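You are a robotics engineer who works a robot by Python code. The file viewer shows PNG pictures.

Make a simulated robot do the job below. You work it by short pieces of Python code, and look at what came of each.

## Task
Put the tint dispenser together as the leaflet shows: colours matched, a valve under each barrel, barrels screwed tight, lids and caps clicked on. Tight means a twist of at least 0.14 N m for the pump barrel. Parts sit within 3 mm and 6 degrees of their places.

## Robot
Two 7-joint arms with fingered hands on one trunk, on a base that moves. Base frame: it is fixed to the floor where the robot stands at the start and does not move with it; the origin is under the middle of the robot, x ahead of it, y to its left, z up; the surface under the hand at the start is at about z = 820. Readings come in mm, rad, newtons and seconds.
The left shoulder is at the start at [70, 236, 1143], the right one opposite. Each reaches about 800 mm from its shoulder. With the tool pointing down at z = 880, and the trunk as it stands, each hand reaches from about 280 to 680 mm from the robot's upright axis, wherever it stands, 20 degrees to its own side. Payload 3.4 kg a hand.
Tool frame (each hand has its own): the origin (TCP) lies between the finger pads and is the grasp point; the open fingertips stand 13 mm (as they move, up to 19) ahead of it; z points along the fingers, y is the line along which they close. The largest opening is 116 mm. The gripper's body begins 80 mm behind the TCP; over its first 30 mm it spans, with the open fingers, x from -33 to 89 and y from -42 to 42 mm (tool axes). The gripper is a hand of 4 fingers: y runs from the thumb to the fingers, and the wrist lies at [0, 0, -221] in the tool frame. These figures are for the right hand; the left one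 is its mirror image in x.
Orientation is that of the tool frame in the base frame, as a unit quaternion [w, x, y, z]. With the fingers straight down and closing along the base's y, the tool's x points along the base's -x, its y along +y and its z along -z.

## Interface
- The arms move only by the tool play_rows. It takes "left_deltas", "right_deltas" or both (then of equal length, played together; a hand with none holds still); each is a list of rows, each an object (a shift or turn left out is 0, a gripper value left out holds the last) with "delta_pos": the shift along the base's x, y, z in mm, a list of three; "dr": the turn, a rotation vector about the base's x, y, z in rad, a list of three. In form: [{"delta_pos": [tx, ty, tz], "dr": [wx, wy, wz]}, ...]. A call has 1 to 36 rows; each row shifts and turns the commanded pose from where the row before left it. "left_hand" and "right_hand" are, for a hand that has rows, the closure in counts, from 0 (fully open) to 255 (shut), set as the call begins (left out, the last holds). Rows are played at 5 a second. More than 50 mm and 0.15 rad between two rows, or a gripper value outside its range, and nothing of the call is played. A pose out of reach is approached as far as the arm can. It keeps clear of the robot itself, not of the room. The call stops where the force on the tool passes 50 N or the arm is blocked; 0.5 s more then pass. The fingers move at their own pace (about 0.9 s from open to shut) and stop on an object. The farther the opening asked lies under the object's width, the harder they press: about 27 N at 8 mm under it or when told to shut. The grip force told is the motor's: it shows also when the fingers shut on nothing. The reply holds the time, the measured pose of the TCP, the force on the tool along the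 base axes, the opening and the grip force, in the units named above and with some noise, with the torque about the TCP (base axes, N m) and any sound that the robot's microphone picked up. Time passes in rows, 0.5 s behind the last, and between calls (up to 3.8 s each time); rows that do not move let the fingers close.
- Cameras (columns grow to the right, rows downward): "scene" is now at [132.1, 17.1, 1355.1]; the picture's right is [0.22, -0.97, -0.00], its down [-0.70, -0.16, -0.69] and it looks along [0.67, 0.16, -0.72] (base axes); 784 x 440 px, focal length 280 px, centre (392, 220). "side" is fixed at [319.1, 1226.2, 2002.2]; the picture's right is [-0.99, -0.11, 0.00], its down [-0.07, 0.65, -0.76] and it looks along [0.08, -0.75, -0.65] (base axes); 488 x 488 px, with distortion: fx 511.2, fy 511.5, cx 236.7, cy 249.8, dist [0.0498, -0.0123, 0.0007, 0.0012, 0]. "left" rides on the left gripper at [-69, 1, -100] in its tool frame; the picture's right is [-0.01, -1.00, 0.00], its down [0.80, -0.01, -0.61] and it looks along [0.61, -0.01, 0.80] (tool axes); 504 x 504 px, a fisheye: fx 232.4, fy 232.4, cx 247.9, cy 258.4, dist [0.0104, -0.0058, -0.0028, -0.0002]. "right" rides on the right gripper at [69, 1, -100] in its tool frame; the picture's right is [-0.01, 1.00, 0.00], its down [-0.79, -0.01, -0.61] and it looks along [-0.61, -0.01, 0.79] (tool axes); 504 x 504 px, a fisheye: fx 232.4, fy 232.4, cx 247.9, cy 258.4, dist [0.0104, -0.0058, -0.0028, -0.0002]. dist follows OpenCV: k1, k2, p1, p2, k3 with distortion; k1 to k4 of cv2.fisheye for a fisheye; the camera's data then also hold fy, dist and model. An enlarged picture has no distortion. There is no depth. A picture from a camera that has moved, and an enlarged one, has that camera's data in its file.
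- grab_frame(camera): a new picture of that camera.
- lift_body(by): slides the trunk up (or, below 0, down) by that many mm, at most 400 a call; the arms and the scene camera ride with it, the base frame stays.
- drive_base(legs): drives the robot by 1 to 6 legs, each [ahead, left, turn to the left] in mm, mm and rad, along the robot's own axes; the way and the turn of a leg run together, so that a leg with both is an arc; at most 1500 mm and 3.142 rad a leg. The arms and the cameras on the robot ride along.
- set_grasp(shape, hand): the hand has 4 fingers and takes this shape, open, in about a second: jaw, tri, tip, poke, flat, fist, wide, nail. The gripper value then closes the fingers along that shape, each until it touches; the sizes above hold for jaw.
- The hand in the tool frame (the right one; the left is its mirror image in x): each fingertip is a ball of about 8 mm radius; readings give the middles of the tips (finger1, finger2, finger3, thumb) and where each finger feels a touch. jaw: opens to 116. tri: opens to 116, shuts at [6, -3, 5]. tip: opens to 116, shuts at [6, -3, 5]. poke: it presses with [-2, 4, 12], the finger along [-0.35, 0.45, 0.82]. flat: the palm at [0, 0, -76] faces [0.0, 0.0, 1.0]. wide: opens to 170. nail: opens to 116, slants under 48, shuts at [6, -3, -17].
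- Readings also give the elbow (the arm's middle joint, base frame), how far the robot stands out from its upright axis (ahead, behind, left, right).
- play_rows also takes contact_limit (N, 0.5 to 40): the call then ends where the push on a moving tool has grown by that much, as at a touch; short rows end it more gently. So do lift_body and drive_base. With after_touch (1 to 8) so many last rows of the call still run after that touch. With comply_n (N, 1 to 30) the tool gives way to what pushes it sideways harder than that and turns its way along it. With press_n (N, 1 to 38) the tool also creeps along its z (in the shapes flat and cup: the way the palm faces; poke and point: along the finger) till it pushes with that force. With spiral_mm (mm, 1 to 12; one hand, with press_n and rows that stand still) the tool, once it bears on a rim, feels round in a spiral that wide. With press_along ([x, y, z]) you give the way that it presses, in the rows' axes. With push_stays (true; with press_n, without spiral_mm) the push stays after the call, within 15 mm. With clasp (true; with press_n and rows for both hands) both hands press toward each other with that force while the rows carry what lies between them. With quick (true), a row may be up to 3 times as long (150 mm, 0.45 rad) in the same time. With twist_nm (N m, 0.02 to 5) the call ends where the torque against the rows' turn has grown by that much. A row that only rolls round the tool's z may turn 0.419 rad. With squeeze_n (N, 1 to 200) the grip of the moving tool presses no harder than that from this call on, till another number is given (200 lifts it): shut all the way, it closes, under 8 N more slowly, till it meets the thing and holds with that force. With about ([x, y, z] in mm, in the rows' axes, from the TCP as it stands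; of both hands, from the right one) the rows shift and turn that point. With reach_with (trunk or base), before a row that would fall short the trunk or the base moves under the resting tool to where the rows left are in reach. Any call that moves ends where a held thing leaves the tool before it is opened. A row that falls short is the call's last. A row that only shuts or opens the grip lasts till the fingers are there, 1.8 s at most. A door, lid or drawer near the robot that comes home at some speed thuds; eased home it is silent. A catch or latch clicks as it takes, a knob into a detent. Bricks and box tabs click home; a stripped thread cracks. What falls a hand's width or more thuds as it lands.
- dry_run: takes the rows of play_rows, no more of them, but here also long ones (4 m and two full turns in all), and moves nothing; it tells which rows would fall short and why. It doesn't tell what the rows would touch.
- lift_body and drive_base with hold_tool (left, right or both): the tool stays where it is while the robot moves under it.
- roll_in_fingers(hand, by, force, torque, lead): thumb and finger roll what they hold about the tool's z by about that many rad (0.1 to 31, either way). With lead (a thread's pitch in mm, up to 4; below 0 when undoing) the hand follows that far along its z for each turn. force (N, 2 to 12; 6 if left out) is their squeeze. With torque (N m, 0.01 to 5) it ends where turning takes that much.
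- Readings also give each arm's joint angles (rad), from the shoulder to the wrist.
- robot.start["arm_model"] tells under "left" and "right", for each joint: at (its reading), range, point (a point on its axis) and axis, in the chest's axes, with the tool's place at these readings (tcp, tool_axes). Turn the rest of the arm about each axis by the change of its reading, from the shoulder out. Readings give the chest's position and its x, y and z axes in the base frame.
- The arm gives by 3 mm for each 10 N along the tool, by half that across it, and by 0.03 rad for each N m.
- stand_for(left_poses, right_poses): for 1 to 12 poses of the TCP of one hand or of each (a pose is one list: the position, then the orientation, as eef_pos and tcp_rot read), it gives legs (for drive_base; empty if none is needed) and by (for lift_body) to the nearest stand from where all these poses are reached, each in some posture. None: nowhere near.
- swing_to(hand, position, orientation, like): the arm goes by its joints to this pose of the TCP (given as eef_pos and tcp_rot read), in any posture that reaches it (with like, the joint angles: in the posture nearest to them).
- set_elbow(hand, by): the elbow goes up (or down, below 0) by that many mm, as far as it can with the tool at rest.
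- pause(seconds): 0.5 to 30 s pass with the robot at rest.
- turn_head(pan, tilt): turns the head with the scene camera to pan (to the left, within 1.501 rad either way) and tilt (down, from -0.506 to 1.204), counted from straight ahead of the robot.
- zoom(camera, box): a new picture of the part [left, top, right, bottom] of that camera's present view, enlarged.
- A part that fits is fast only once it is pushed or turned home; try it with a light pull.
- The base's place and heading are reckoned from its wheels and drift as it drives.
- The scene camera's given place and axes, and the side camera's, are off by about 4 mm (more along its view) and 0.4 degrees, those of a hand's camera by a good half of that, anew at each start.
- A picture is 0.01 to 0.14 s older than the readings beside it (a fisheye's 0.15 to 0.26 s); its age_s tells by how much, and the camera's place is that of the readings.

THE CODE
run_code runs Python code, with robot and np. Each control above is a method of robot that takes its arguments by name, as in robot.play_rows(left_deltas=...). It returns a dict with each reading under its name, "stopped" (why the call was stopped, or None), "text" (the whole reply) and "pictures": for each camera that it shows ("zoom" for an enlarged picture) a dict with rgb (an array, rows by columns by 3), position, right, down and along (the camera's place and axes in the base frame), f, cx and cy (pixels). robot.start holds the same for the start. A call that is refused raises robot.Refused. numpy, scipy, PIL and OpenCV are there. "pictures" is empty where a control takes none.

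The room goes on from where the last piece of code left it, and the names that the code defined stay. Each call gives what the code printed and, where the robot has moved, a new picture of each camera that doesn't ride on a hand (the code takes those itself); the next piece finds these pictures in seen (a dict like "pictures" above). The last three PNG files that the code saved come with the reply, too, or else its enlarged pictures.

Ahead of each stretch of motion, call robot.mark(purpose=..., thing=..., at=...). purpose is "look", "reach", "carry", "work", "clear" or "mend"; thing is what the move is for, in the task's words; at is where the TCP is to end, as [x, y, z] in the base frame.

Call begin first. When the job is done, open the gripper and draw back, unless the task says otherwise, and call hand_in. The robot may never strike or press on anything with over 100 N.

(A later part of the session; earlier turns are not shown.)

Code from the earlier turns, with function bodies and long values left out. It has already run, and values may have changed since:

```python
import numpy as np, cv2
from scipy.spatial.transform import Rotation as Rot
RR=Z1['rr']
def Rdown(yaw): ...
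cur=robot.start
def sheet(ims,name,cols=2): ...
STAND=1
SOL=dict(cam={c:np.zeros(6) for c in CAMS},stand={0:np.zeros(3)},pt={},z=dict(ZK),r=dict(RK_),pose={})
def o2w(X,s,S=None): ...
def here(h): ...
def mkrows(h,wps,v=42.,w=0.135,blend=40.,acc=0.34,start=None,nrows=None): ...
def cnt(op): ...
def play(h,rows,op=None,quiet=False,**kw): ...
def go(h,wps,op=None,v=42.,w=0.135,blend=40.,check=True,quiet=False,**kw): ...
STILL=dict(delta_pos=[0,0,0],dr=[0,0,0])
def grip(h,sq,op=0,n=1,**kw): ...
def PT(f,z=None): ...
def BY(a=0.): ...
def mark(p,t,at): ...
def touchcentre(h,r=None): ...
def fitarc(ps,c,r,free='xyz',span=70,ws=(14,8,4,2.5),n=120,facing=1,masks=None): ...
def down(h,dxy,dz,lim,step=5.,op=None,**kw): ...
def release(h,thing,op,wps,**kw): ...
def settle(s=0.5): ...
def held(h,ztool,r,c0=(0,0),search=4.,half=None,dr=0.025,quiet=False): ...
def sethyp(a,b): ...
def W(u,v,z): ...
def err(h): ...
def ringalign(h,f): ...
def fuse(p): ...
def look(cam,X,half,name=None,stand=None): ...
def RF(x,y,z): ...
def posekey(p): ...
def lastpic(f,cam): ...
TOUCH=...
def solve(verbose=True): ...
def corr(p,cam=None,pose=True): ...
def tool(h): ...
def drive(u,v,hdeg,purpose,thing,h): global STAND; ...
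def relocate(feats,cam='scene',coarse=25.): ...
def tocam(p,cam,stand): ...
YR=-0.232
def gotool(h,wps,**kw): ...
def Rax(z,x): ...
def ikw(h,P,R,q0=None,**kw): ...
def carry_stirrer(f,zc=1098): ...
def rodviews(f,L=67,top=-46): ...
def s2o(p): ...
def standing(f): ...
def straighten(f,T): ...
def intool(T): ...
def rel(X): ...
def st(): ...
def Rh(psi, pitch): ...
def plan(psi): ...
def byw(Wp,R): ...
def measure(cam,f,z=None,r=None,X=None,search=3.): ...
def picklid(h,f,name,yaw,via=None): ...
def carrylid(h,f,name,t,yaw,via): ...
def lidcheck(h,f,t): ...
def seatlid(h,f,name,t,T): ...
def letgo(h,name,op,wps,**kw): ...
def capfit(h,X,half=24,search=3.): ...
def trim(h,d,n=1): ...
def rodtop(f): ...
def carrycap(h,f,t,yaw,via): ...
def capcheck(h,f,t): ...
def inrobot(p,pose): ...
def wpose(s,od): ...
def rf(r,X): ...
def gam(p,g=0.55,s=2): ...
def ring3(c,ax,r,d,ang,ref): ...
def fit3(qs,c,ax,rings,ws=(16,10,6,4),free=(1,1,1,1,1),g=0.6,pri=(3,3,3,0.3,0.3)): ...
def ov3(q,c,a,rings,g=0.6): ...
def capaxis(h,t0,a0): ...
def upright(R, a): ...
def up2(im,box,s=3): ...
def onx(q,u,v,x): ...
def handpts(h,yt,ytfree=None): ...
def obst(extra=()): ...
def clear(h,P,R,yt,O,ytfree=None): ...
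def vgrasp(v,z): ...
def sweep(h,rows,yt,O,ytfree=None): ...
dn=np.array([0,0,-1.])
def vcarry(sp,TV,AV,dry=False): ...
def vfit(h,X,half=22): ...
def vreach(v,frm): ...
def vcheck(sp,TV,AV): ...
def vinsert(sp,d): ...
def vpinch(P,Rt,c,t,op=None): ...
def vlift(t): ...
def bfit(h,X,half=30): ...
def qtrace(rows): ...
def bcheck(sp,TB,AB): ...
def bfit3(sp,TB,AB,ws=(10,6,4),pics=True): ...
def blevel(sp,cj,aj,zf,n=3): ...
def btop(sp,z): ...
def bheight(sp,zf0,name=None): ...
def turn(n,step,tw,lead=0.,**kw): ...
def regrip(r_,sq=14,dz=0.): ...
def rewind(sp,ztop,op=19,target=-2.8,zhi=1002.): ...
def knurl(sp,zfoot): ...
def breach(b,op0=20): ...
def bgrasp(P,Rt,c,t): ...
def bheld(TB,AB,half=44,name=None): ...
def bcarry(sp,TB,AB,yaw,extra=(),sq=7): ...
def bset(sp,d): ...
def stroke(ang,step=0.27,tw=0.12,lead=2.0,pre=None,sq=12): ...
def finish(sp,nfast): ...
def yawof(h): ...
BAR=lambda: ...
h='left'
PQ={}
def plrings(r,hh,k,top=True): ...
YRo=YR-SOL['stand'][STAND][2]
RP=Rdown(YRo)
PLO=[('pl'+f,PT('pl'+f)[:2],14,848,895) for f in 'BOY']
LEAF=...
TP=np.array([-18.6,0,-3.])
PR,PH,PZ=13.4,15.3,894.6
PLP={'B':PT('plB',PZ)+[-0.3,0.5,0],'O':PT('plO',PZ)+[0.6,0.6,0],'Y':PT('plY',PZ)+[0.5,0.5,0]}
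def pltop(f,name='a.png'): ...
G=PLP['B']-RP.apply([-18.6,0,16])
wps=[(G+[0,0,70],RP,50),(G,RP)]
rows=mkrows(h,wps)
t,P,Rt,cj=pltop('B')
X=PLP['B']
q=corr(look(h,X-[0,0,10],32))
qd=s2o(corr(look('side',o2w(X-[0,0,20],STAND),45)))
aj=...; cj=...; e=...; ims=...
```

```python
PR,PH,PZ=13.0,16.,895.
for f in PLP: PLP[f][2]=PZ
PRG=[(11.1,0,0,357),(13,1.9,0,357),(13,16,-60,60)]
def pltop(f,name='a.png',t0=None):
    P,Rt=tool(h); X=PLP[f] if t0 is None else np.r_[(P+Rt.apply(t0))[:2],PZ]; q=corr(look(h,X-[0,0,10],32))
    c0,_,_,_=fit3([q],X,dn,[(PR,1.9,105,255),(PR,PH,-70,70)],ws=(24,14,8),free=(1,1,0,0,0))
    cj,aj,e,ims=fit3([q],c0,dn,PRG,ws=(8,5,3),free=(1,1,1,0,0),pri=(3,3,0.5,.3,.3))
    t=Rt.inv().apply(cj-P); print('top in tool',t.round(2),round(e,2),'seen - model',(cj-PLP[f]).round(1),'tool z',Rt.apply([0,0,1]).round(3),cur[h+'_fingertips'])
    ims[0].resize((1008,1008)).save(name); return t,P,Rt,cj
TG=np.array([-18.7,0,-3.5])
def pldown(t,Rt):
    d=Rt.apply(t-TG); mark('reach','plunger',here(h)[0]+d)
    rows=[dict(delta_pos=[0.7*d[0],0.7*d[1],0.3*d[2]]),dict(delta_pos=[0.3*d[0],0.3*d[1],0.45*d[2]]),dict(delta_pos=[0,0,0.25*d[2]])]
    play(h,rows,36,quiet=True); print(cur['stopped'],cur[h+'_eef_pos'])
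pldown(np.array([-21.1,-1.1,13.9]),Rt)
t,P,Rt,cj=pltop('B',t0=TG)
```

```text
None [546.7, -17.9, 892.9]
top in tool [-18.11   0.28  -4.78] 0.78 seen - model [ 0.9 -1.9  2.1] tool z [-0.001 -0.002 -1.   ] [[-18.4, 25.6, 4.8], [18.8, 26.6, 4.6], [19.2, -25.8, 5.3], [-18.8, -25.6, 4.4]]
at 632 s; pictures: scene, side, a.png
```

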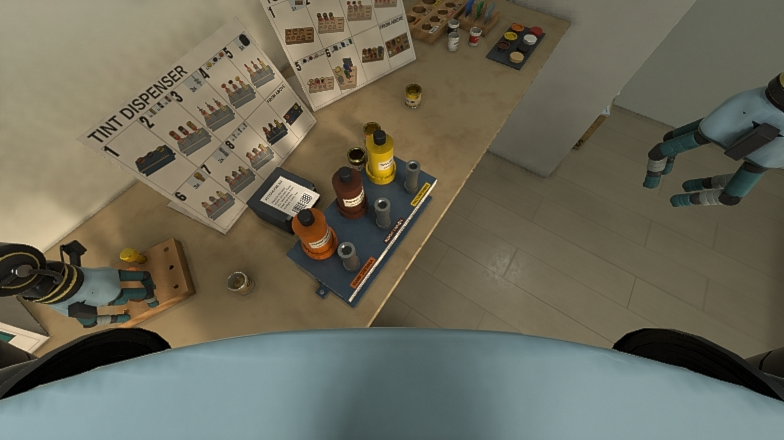

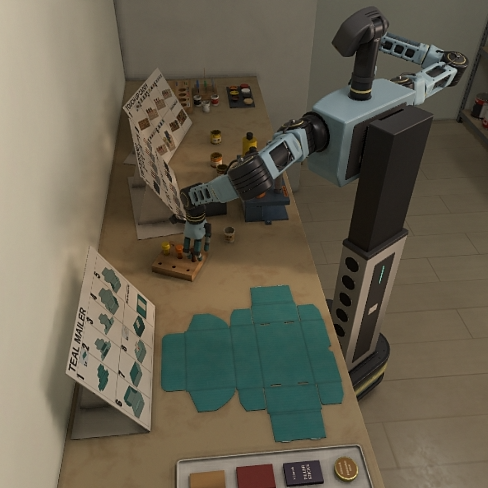

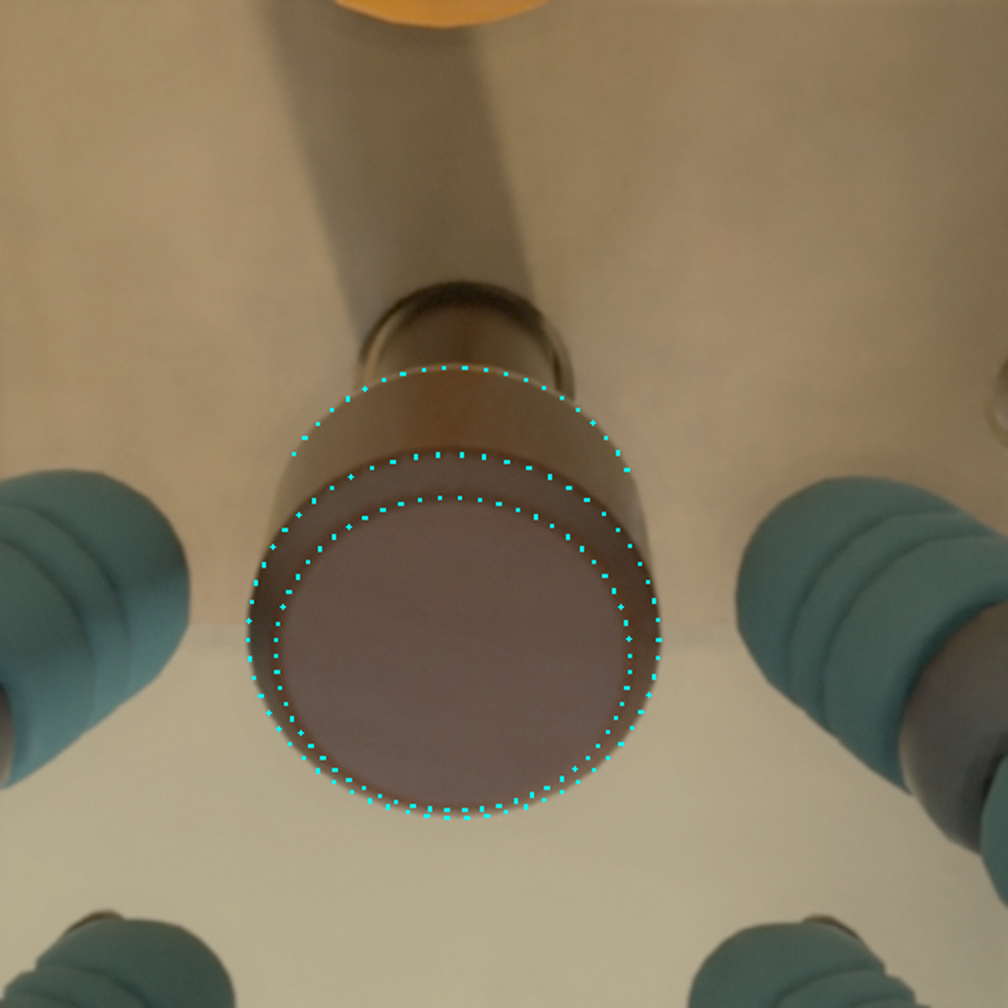

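```python
grip(h,7)
def plheld(T,A,name='a.png',L=None):
    P,Rt=tool(h); q=corr(look(h,P+Rt.apply(T+A*22),36))
    rings=[(11.1,0,0,357),(13,1.9,-55,55),(13,1.9,130,230),(13,16,-45,45)]+([(RR,L,-80,80)] if L else [])
    cj,aj,e,ims=fit3([q],P+Rt.apply(T),Rt.apply(A),rings,ws=(14,8,5,3),pri=(3,3,3,.3,.3))
    T=Rt.inv().apply(cj-P); A=Rt.inv().apply(aj); print('plunger',T.round(2),A.round(3),round(e,2),'axis in room',aj.round(3))
    if name: ims[0].resize((1008,1008)).save(name)
    return T,A,cj,aj
TPl,APl,cj,aj=plheld(t,np.array([0,0,1.])); print(cur[h+'_fingertips'])
```

```text
t 632.9 stopped: None base [49.7, -235.5, -0.745] chest [48.1, -237.1, 1269.4]
  left [546.8, -17.9, 892.7] yaw -0.206 z [-0.002 -0.002 -1.   ] F [0.7, -0.2, 0.0] T [0.03, -0.01, 0.0] open 17.3 grip 0.0 q [1.208, 2.047, -1.878, 2.093, -1.754, 0.942, -0.955] elb [361.1, 142.9, 1297.1]
  >> left_mean force: [-0.13, 0.03, 0.18]
  >> left_touch: [[-16.9, 13.3, 5.4], -, -, [-17.5, -13.3, 5.1]]
  >> right_mean force: [0.0, 0.18, 0.01]
  >> left joints allow a turn about the tool's z of: [2.094, -4.014]
plunger [-18.33   0.69  -5.75] [-0.023 -0.015  1.   ] 0.91 axis in room [ 0.019 -0.022 -1.   ]
[[-19.4, 20.8, 4.2], [18.4, 10.7, 5.4], [18.9, -10.3, 5.2], [-18.2, -19.4, 4.6]]
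at 633 s; pictures: scene, side, a.png
```

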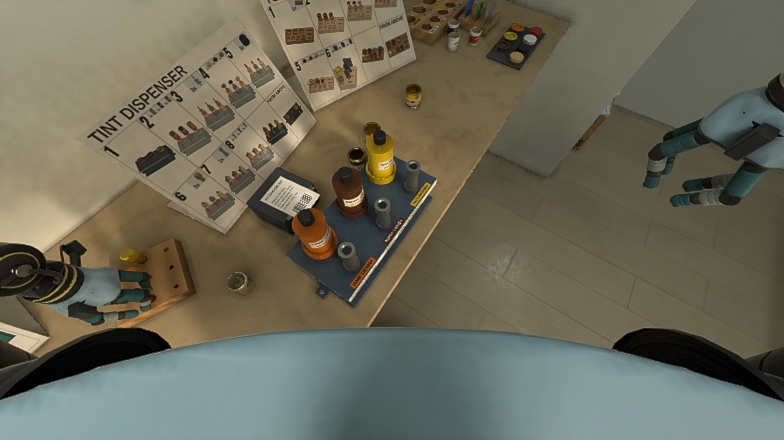

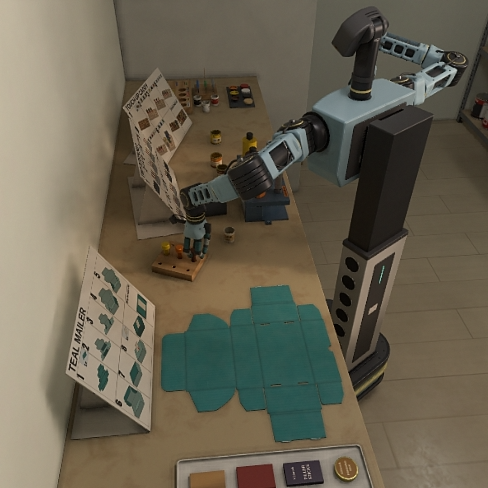

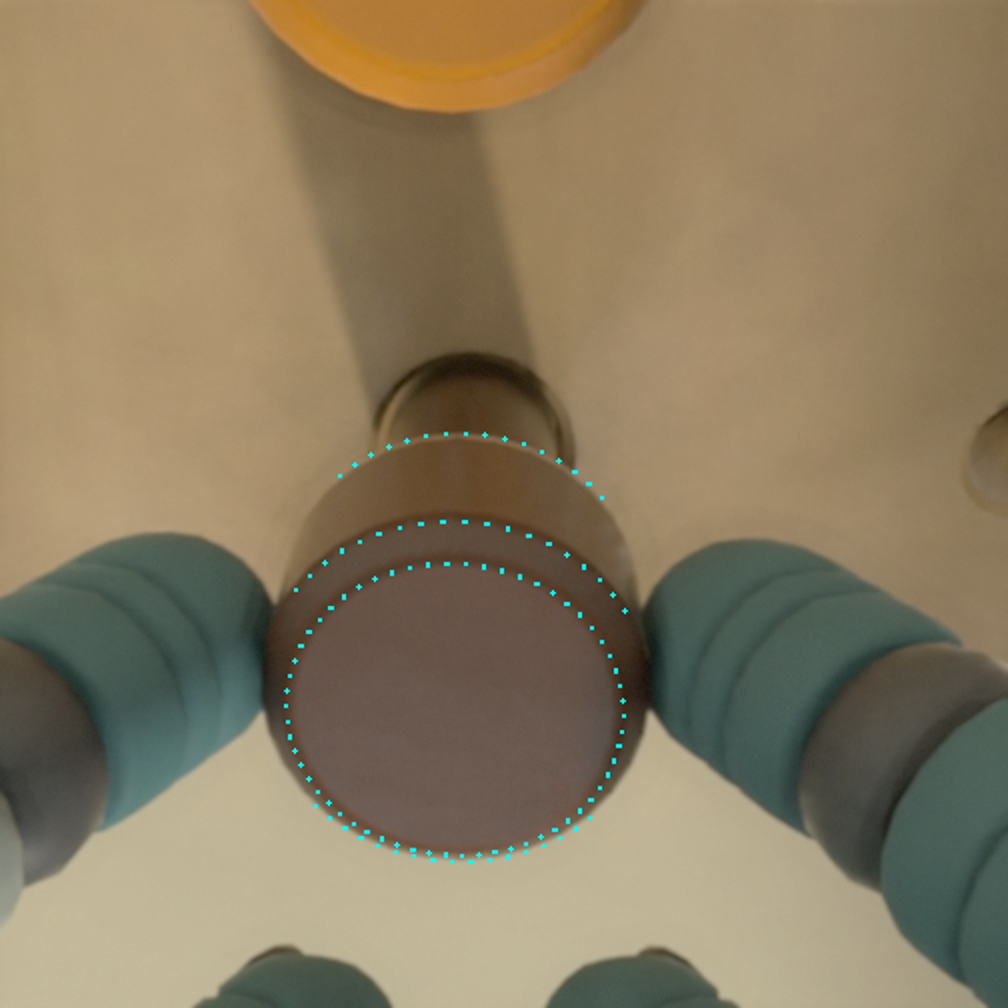

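```python
P0,R0=here(h)
mark('carry','plunger',P0+[0,0,50])
play(h,[STILL,STILL]+[dict(delta_pos=[0,0,z]) for z in(3,7,11,13,11,5)],0,squeeze_n=7)
TPl,APl,cj,aj=plheld(TPl,APl); print(cur[h+'_fingertips'])
qs=corr(look('scene',cj-[0,0,40],55)); qd=s2o(corr(look('side',o2w(cj-[0,0,40],STAND),55)))
rr=[(13,16),(7.5,60),(7.5,70)]
sheet([up2(ov3(qs,cj,aj,rr),(172,0,612,440),2),ov3(qd,cj,aj,rr).resize((880,880))],'b.png')
```

```text
t 635.1 stopped: None base [49.7, -235.5, -0.745] chest [48.1, -237.1, 1269.4]
  left [546.3, -15.1, 943.3] yaw -0.208 z [-0.002 -0.002 -1.   ] F [0.4, -0.3, -0.2] T [0.0, 0.01, -0.01] open 13.4 grip 6.0 q [1.208, 2.154, -1.726, 2.171, -1.665, 1.08, -1.005] elb [338.5, 149.1, 1311.2]
  >> left_touch: [[-17.2, 14.5, 5.4], -, -, [-16.9, -13.0, 5.4]]
  >> left joints allow a turn about the tool's z of: [1.92, -4.014]
plunger [-18.64   0.82  -6.26] [ 0.024 -0.023  0.999] 0.94 axis in room [-0.03  -0.019 -0.999]
[[-19.4, 20.2, 4.7], [19.2, 6.2, 3.4], [19.4, -6.3, 3.7], [-19.2, -18.0, 4.1]]
at 635 s; pictures: scene, side, a.png, b.png
```

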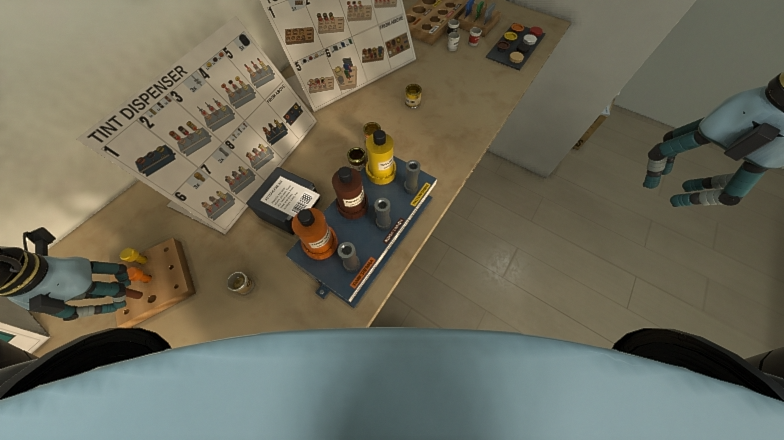

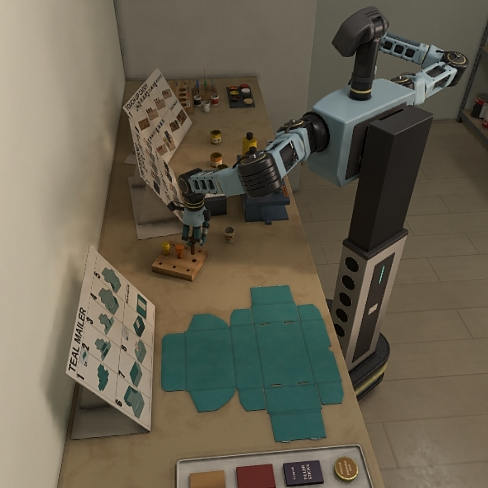

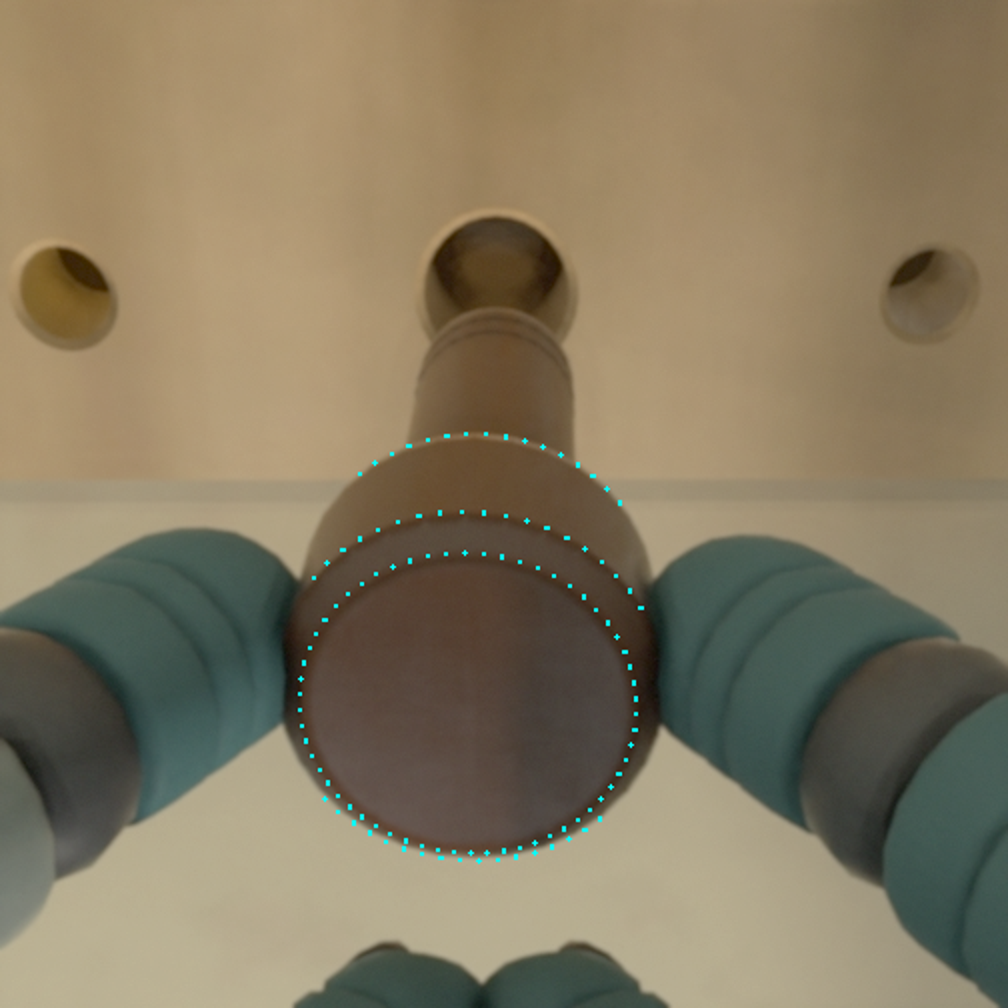

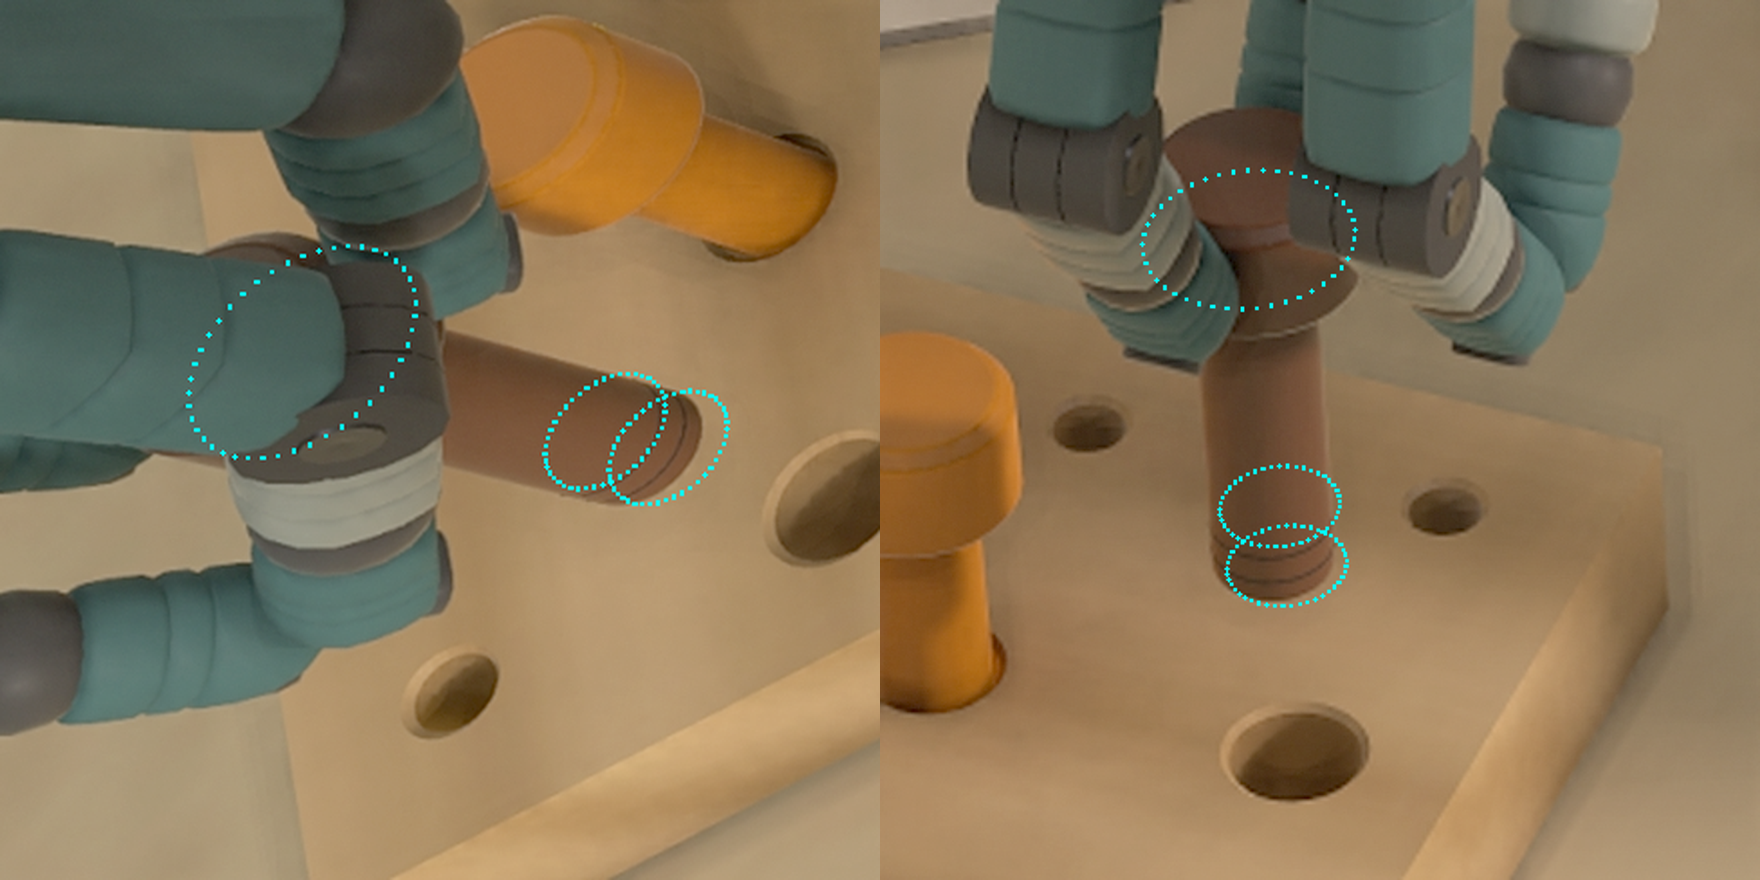

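```python
P,Rt=tool(h)
qh=corr(look(h,P+Rt.apply(TPl+APl*22),36))
for r,hh in[(13,16),(13.5,16)]:
  for L in(63.5,64.5,65.5):
    c0=cj+[-1.5,0.3,-4]
    c1,a1,e1,im1=fit3([qs,qd],c0,dn,[(7.5,L,-75,75,0),(7.5,L,-75,75,1),(r,hh,-5,50,1),(r,1.9,140,220,1)],ws=(10,6,4,3),pri=(3,3,3,.05,.05))
    c2,a2,e2,im2=fit3([qh],cj if r==13 else c0,aj,[(r-1.9,0,0,357),(r,1.9,-55,55),(r,1.9,130,230),(r,hh,-45,45),(7.5,L,-70,70)],ws=(10,6,4,3),pri=(3,3,3,.3,.3))
    print(r,hh,L,'room cams',Rt.inv().apply(c1-P).round(1),Rt.inv().apply(a1).round(3),round(e1,2),'tip',Rt.inv().apply(c1+L*a1-P).round(1),'| hand',Rt.inv().apply(c2-P).round(1),Rt.inv().apply(a2).round(3),round(e2,2),'tip',Rt.inv().apply(c2+L*a2-P).round(1))
im2[0].resize((1008,1008)).save('a.png'); sheet([up2(im1[0],(172,0,612,440),2),im1[1].resize((880,880))],'b.png')
print(TOUCH[-6:])
```

```text
13 16 63.5 room cams [-18.6  -0.2  -1.9] [0.014 0.02  1.   ] 0.48 tip [-17.7   1.1  61.6] | hand [-18.7   0.9  -6.3] [ 0.005 -0.015  1.   ] 0.86 tip [-18.4  -0.1  57.2]
13 16 64.5 room cams [-17.8   1.   -2.9] [ 0.    -0.001  1.   ] 0.39 tip [-17.8   1.   61.6] | hand [-18.7   0.8  -6.3] [ 0.009 -0.014  1.   ] 0.79 tip [-18.1  -0.1  58.2]
13 16 65.5 room cams [-17.    2.5  -3.9] [-0.013 -0.025  1.   ] 0.47 tip [-17.8   0.8  61.5] | hand [-18.6   0.8  -6.2] [ 0.013 -0.014  1.   ] 0.66 tip [-17.8  -0.1  59.3]
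13.5 16 63.5 room cams [-18.5   0.7  -1.9] [0.012 0.004 1.   ] 0.48 tip [-17.7   1.   61.6] | hand [-16.9   0.9  -3.3] [-0.01  -0.015  1.   ] 0.75 tip [-17.5  -0.1  60.2]
13.5 16 64.5 room cams [-17.8   2.   -2.9] [ 0.001 -0.017  1.   ] 0.47 tip [-17.7   0.9  61.6] | hand [-16.8   0.9  -3.2] [-0.006 -0.015  1.   ] 0.59 tip [-17.2  -0.   61.3]
13.5 16 65.5 room cams [-16.9   3.1  -3.9] [-0.014 -0.035  0.999] 0.49 tip [-17.8   0.8  61.5] | hand [-16.8   0.9  -3. ] [-0.002 -0.014  1.   ] 0.68 tip [-16.9  -0.   62.5]
[('p15', 'canY2', array([0.6 , 0.45]), 0.45), ('p31', 'canB2', array([0.73, 0.73]), 0.45)]
at 635 s; pictures: a.png, b.png
```

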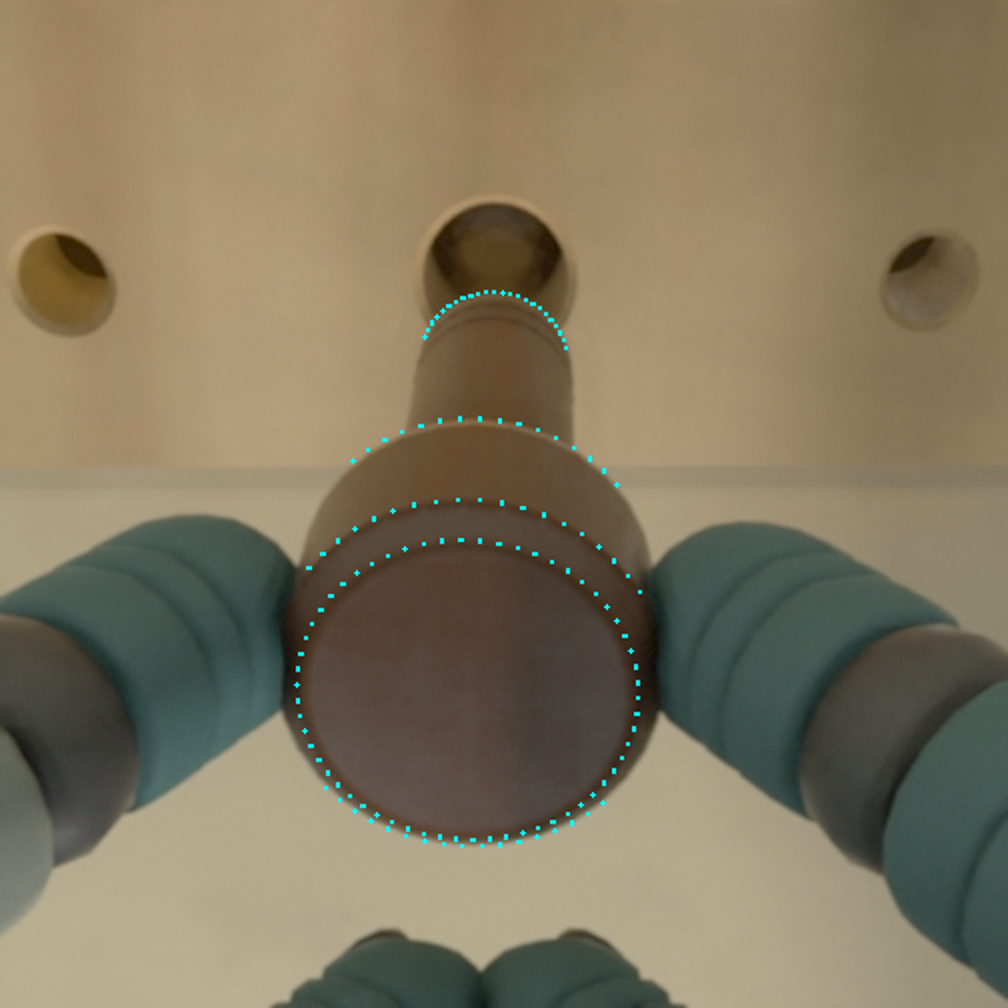

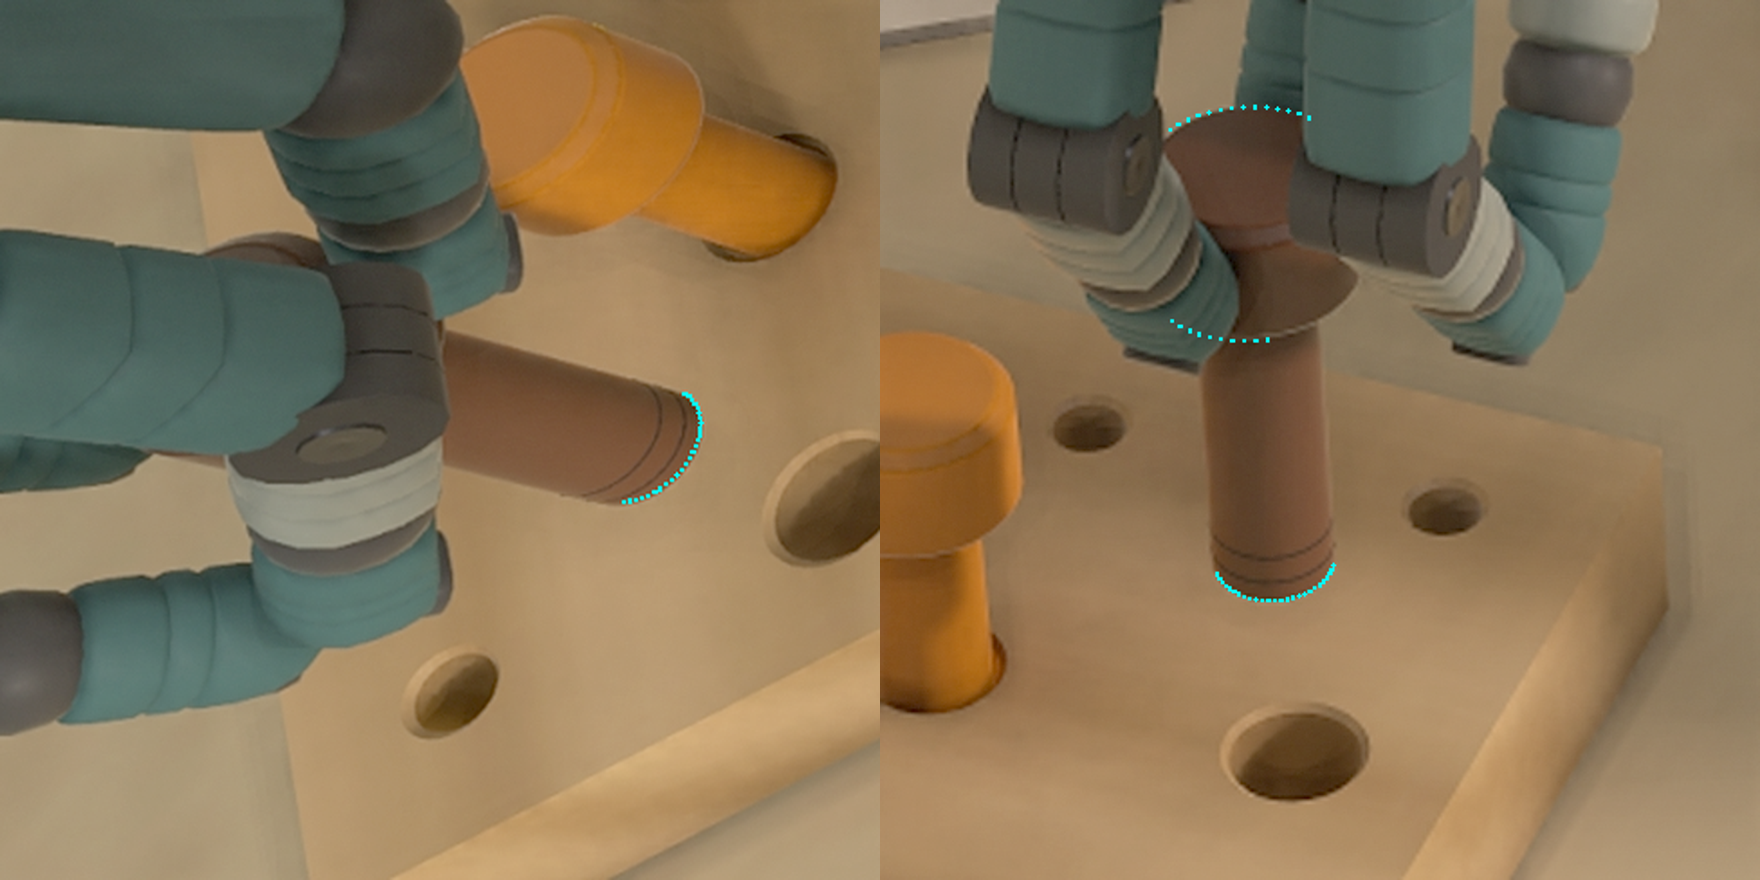

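```python
PR,PH,PL,RR,PZ=13.5,16.,64.5,7.5,894.4
TPl=np.array([-16.9,0.9,-3.2]); APl=np.array([-0.005,-0.015,1.]); APl/=np.linalg.norm(APl)
BT=996.3
def plheld(T,A,name='a.png',rod=True):
    P,Rt=tool(h); q=corr(look(h,P+Rt.apply(T+A*26),36))
    rings=[(11.6,0,0,357),(PR,1.9,-55,55),(PR,1.9,130,230),(PR,PH,-45,45)]+([(RR,PL,-70,70)] if rod else [])
    cj,aj,e,ims=fit3([q],P+Rt.apply(T),Rt.apply(A),rings,ws=(12,8,5,3),pri=(3,3,3,.3,.3))
    T=Rt.inv().apply(cj-P); A=Rt.inv().apply(aj); print('plunger',T.round(2),A.round(3),round(e,2),'axis in room',aj.round(3),'tip',(T+PL*A).round(1))
    if name: ims[0].resize((1008,1008)).save(name)
    return T,A,cj,aj,q,ims[0]
def rodclear(rows,T,A,O):
    P,R=here(h); best=(1e9,'')
    for r in rows:
        P=P+r.get('delta_pos',[0,0,0]); R=Rot.from_rotvec(r.get('dr',[0,0,0]))*R; X=P+R.apply(T+A*np.linspace(10,66,8)[:,None])
        for nm,c,rr,z0,z1 in O:
            dr=np.maximum(np.hypot(*(X[:,:2]-c).T)-rr-7.5,0); dz=np.maximum(np.maximum(z0-X[:,2],X[:,2]-z1),0); best=min(best,(round(float(np.hypot(dr,dz).min()),1),nm))
    return best
VIA={'B':W(360,-490,1126),'O':W(345,-425,1126),'Y':W(375,-540,1126)}
def plcarry(f,T,A,lift=None,done=(),left=()):
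    P0,R0=here(h); P,Rt=tool(h); R1=upright(RP,A); tip=T+PL*A
    Hv=PT('sp'+f,BT+10)-R1.apply(tip)
    wps=([(P0+[0,0,lift],R0,18)] if lift else [(P0+[0,0,30],R0,25)])+[(W(520,-290,1122),RP,90),(VIA[f],R1,70),(np.r_[Hv[:2],1116],R1,25),(Hv,R1)]
    rows=mkrows(h,wps,v=38,acc=0.25)
    O=obst(BAR()+LEAF+[p for p in PLO if p[0][2] in left]+[('pl'+g,PT('sp'+g)[:2],14,996,1013) for g in done])
    c1=min(sweep(h,rows,21,O,8)); c2=rodclear(rows,T,A,O); tx=robot.dry_run(left_deltas=rows)['text']; print(len(rows),c1,c2,tx[:100].split('\n')[0])
    if not tx.startswith('every row') or c1[0]<8 or c2[0]<6: return False
    mark('carry','plunger',Hv); play(h,rows); return not cur['stopped']
def plhover(f,T,A):
    T,A,cj,aj,q,im=plheld(T,A,None); P,Rt=tool(h); X=PT('sp'+f,BT)
    qb=corr(look(h,X,26)); cb,_,e,imb=fit3([qb],X,dn,[(9.9,0,-100,100),(14.75,0,-115,115)],ws=(16,10,6,3),free=(1,1,0,0,0))
    tip=cj+PL*aj; print('hand cam: barrel seen - model',(cb-X).round(1),round(e,2),'tip - barrel',(tip-cb).round(1))
    qs=corr(look('scene',X+[0,0,30],48)); qd=s2o(corr(look('side',o2w(X+[0,0,30],STAND),52)))
    cs,_,es,_=fit3([qs],X,dn,[(9.9,0,0,357),(14.75,0,90,270)],ws=(10,6,4,3),free=(1,1,0,0,0))
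    c1,a1,e1,im1=fit3([qs,qb],cj,aj,[(RR,PL,-80,80,0),(RR,PL,-75,75,1)],ws=(10,6,4,3),free=(1,1,1,0,0))
    print('scene barrel',(cs-X).round(1),'scene+hand tip - barrel',(c1+PL*a1-cb).round(1),round(e1,2))
    sheet([im.resize((900,900)),imb[0].resize((900,900))],'a.png')
    sheet([up2(ov3(qs,cj,aj,[(PR,PH),(RR,PL)]),(172,0,612,440),2),ov3(qd,cj,aj,[(PR,PH),(RR,PL)]).resize((880,880))],'b.png')
    return T,A,tip-cb,aj
if plcarry('B',TPl,APl,left='OY'): TPl,APl,d,aj=plhover('B',TPl,APl)
```

```text
21 (56.4, 'plO') (8.3, 'barB') every row is in reach
t 640.7 stopped: None base [49.7, -235.5, -0.745] chest [46.4, -237.8, 1270.8]
  left [319.1, -478.5, 1066.9] yaw -0.198 z [ 0.002  0.018 -1.   ] F [-0.5, -0.1, -0.3] T [0.0, 0.01, -0.03] open 13.9 grip 7.2 q [1.538, 0.37, -1.489, 1.937, -1.566, 1.662, 0.546] elb [503.9, -237.1, 1265.2]
  >> left_touch: [[-17.0, 14.0, 5.3], -, -, [-17.9, -12.9, 3.9]]
  >> left joints allow a turn about the tool's z of: [3.491, -2.443]
plunger [-15.25   0.58  -1.81] [-0.015 -0.013  1.   ] 0.87 axis in room [ 0.015  0.003 -1.   ] tip [-16.2  -0.3  62.7]
hand cam: barrel seen - model [-0.2 -0.1  0. ] 0.62 tip - barrel [-0.8 -2.2  7. ]
scene barrel [ 0.8 -0.9  0. ] scene+hand tip - barrel [-0.2 -2.7  9.7] 0.98
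at 641 s; pictures: scene, side, a.png, b.png
```

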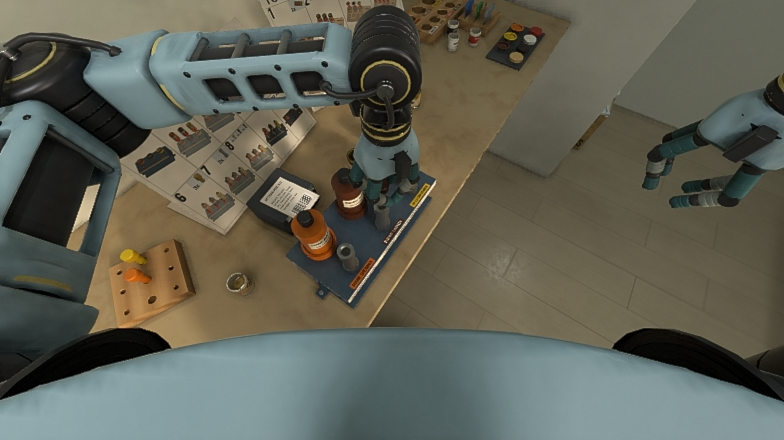

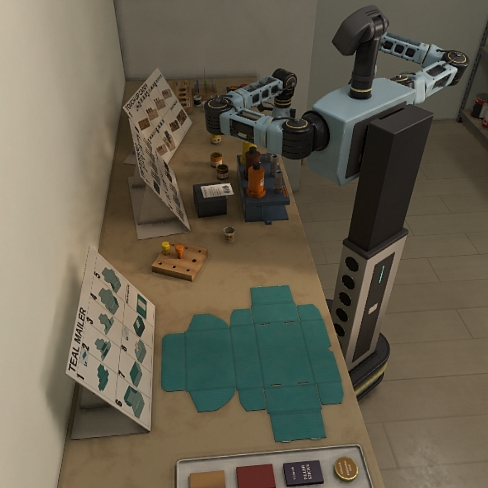

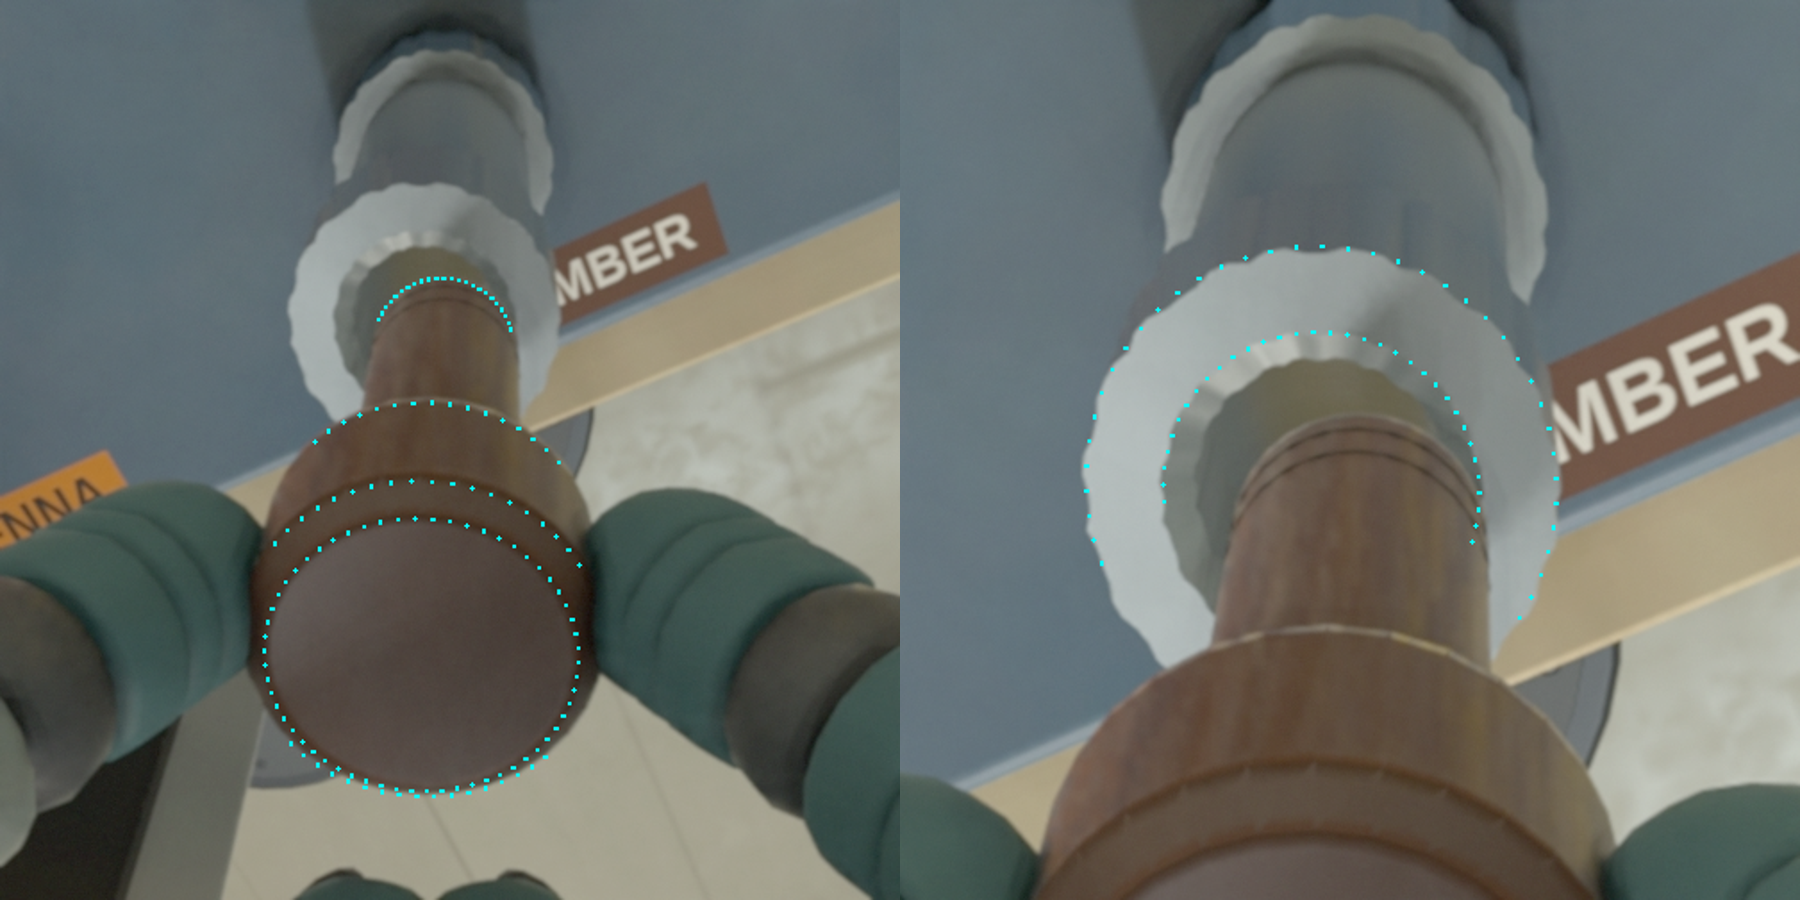

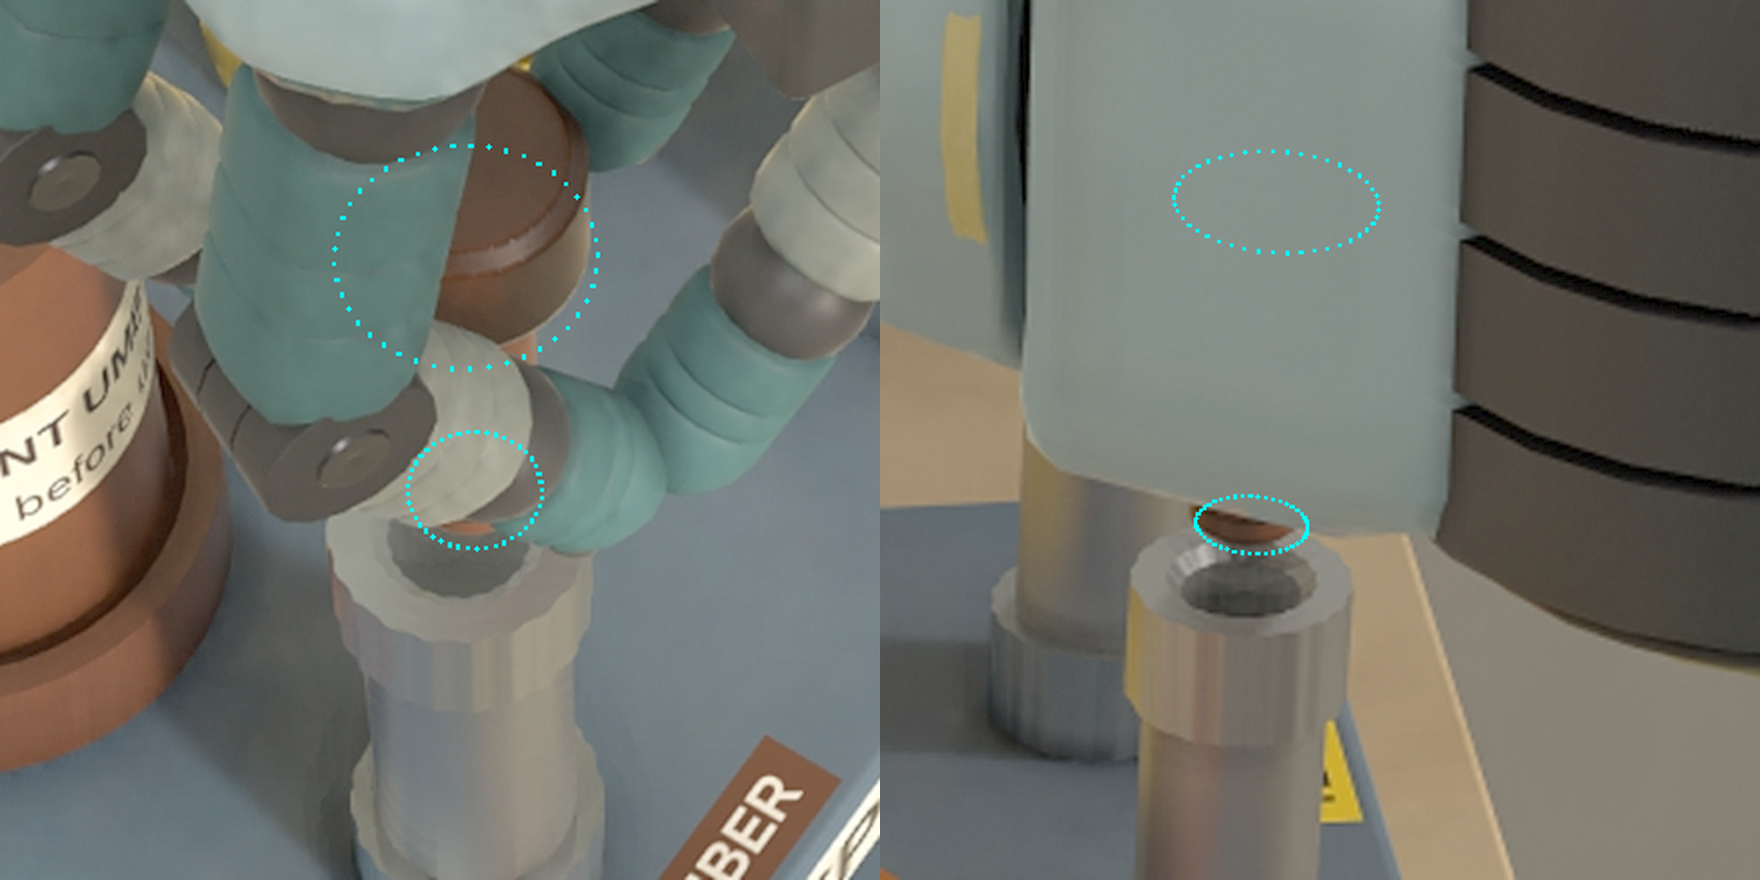

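```python
def plinsert(d,lim=5.):
    z0=here(h)[0][2]; tot=d[2]+PL-PH; mark('carry','plunger',here(h)[0]+[-d[0],-d[1],-tot])
    zs=[-3,-3,-3,-3,-4]; 
    while -sum(zs)+1<tot-5: zs.append(-5)
    while -sum(zs)+1<tot+3: zs.append(-2.5)
    rows=[dict(delta_pos=[-d[0],-d[1],-1])]+[dict(delta_pos=[0,0,z]) for z in zs]
    play(h,rows,contact_limit=lim); print('travel',round(z0-here(h)[0][2],1),'of',round(tot,1),cur[h+'_fingertips'])
def plseat(f,name='b.png',z=None):
    X=PT('sp'+f,BT); z=BT+PH if z is None else z
    qs=corr(look('scene',X+[0,0,4],34)); qd=s2o(corr(look('side',o2w(X+[0,0,4],STAND),34)))
    c=np.r_[X[:2],z]; rr=[(11.6,0),(PR,PH)]
    sheet([up2(ov3(qs,c,dn,rr),(172,0,612,440),2),ov3(qd,c,dn,rr).resize((880,880))],name); return qs,qd
plinsert([-0.4,-2.4,9.])
T_,A_,cj,aj,_,_=plheld(TPl,APl,rod=False); print('top z',cj[2].round(1))
_=plseat('B')
```

```text
t 644.6 stopped: stopped in row 16 (left hand): the force on the tool changed by as much as was asked; the commanded pose now lies on the row's line, as far along as the tool got base [49.7, -235.5, -0.745] chest [47.5, -238.3, 1270.5]
  left [321.5, -475.5, 1009.4] yaw -0.200 z [ 0.004  0.018 -1.   ] F [-0.4, -1.5, 0.7] T [-0.05, -0.02, -0.02] open 14.0 grip 6.5 q [1.45, 0.387, -1.583, 1.944, -1.689, 1.571, 0.538] elb [502.6, -233.4, 1239.9]
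  >> left_touch: [[-17.0, 12.6, 5.4], -, -, [-17.6, -13.1, 5.3]]
  >> left joints allow a turn about the tool's z of: [3.491, -2.443]
  >> stopped in row 16 (left hand): the force on the tool changed by as much as was asked; the commanded pose now lies on the row's line, as far along as the tool got
travel 57.5 of 57.5 [[-19.0, 18.6, 5.1], [19.2, 6.2, 3.4], [18.3, -4.8, 4.0], [-19.2, -18.1, 4.0]]
plunger [-16.06   0.36  -4.3 ] [-0.044 -0.007  0.999] 0.76 axis in room [ 0.045  0.002 -0.999] tip [-18.9  -0.1  60.1]
top z 1013.4
at 645 s; pictures: scene, side, a.png, b.png
```

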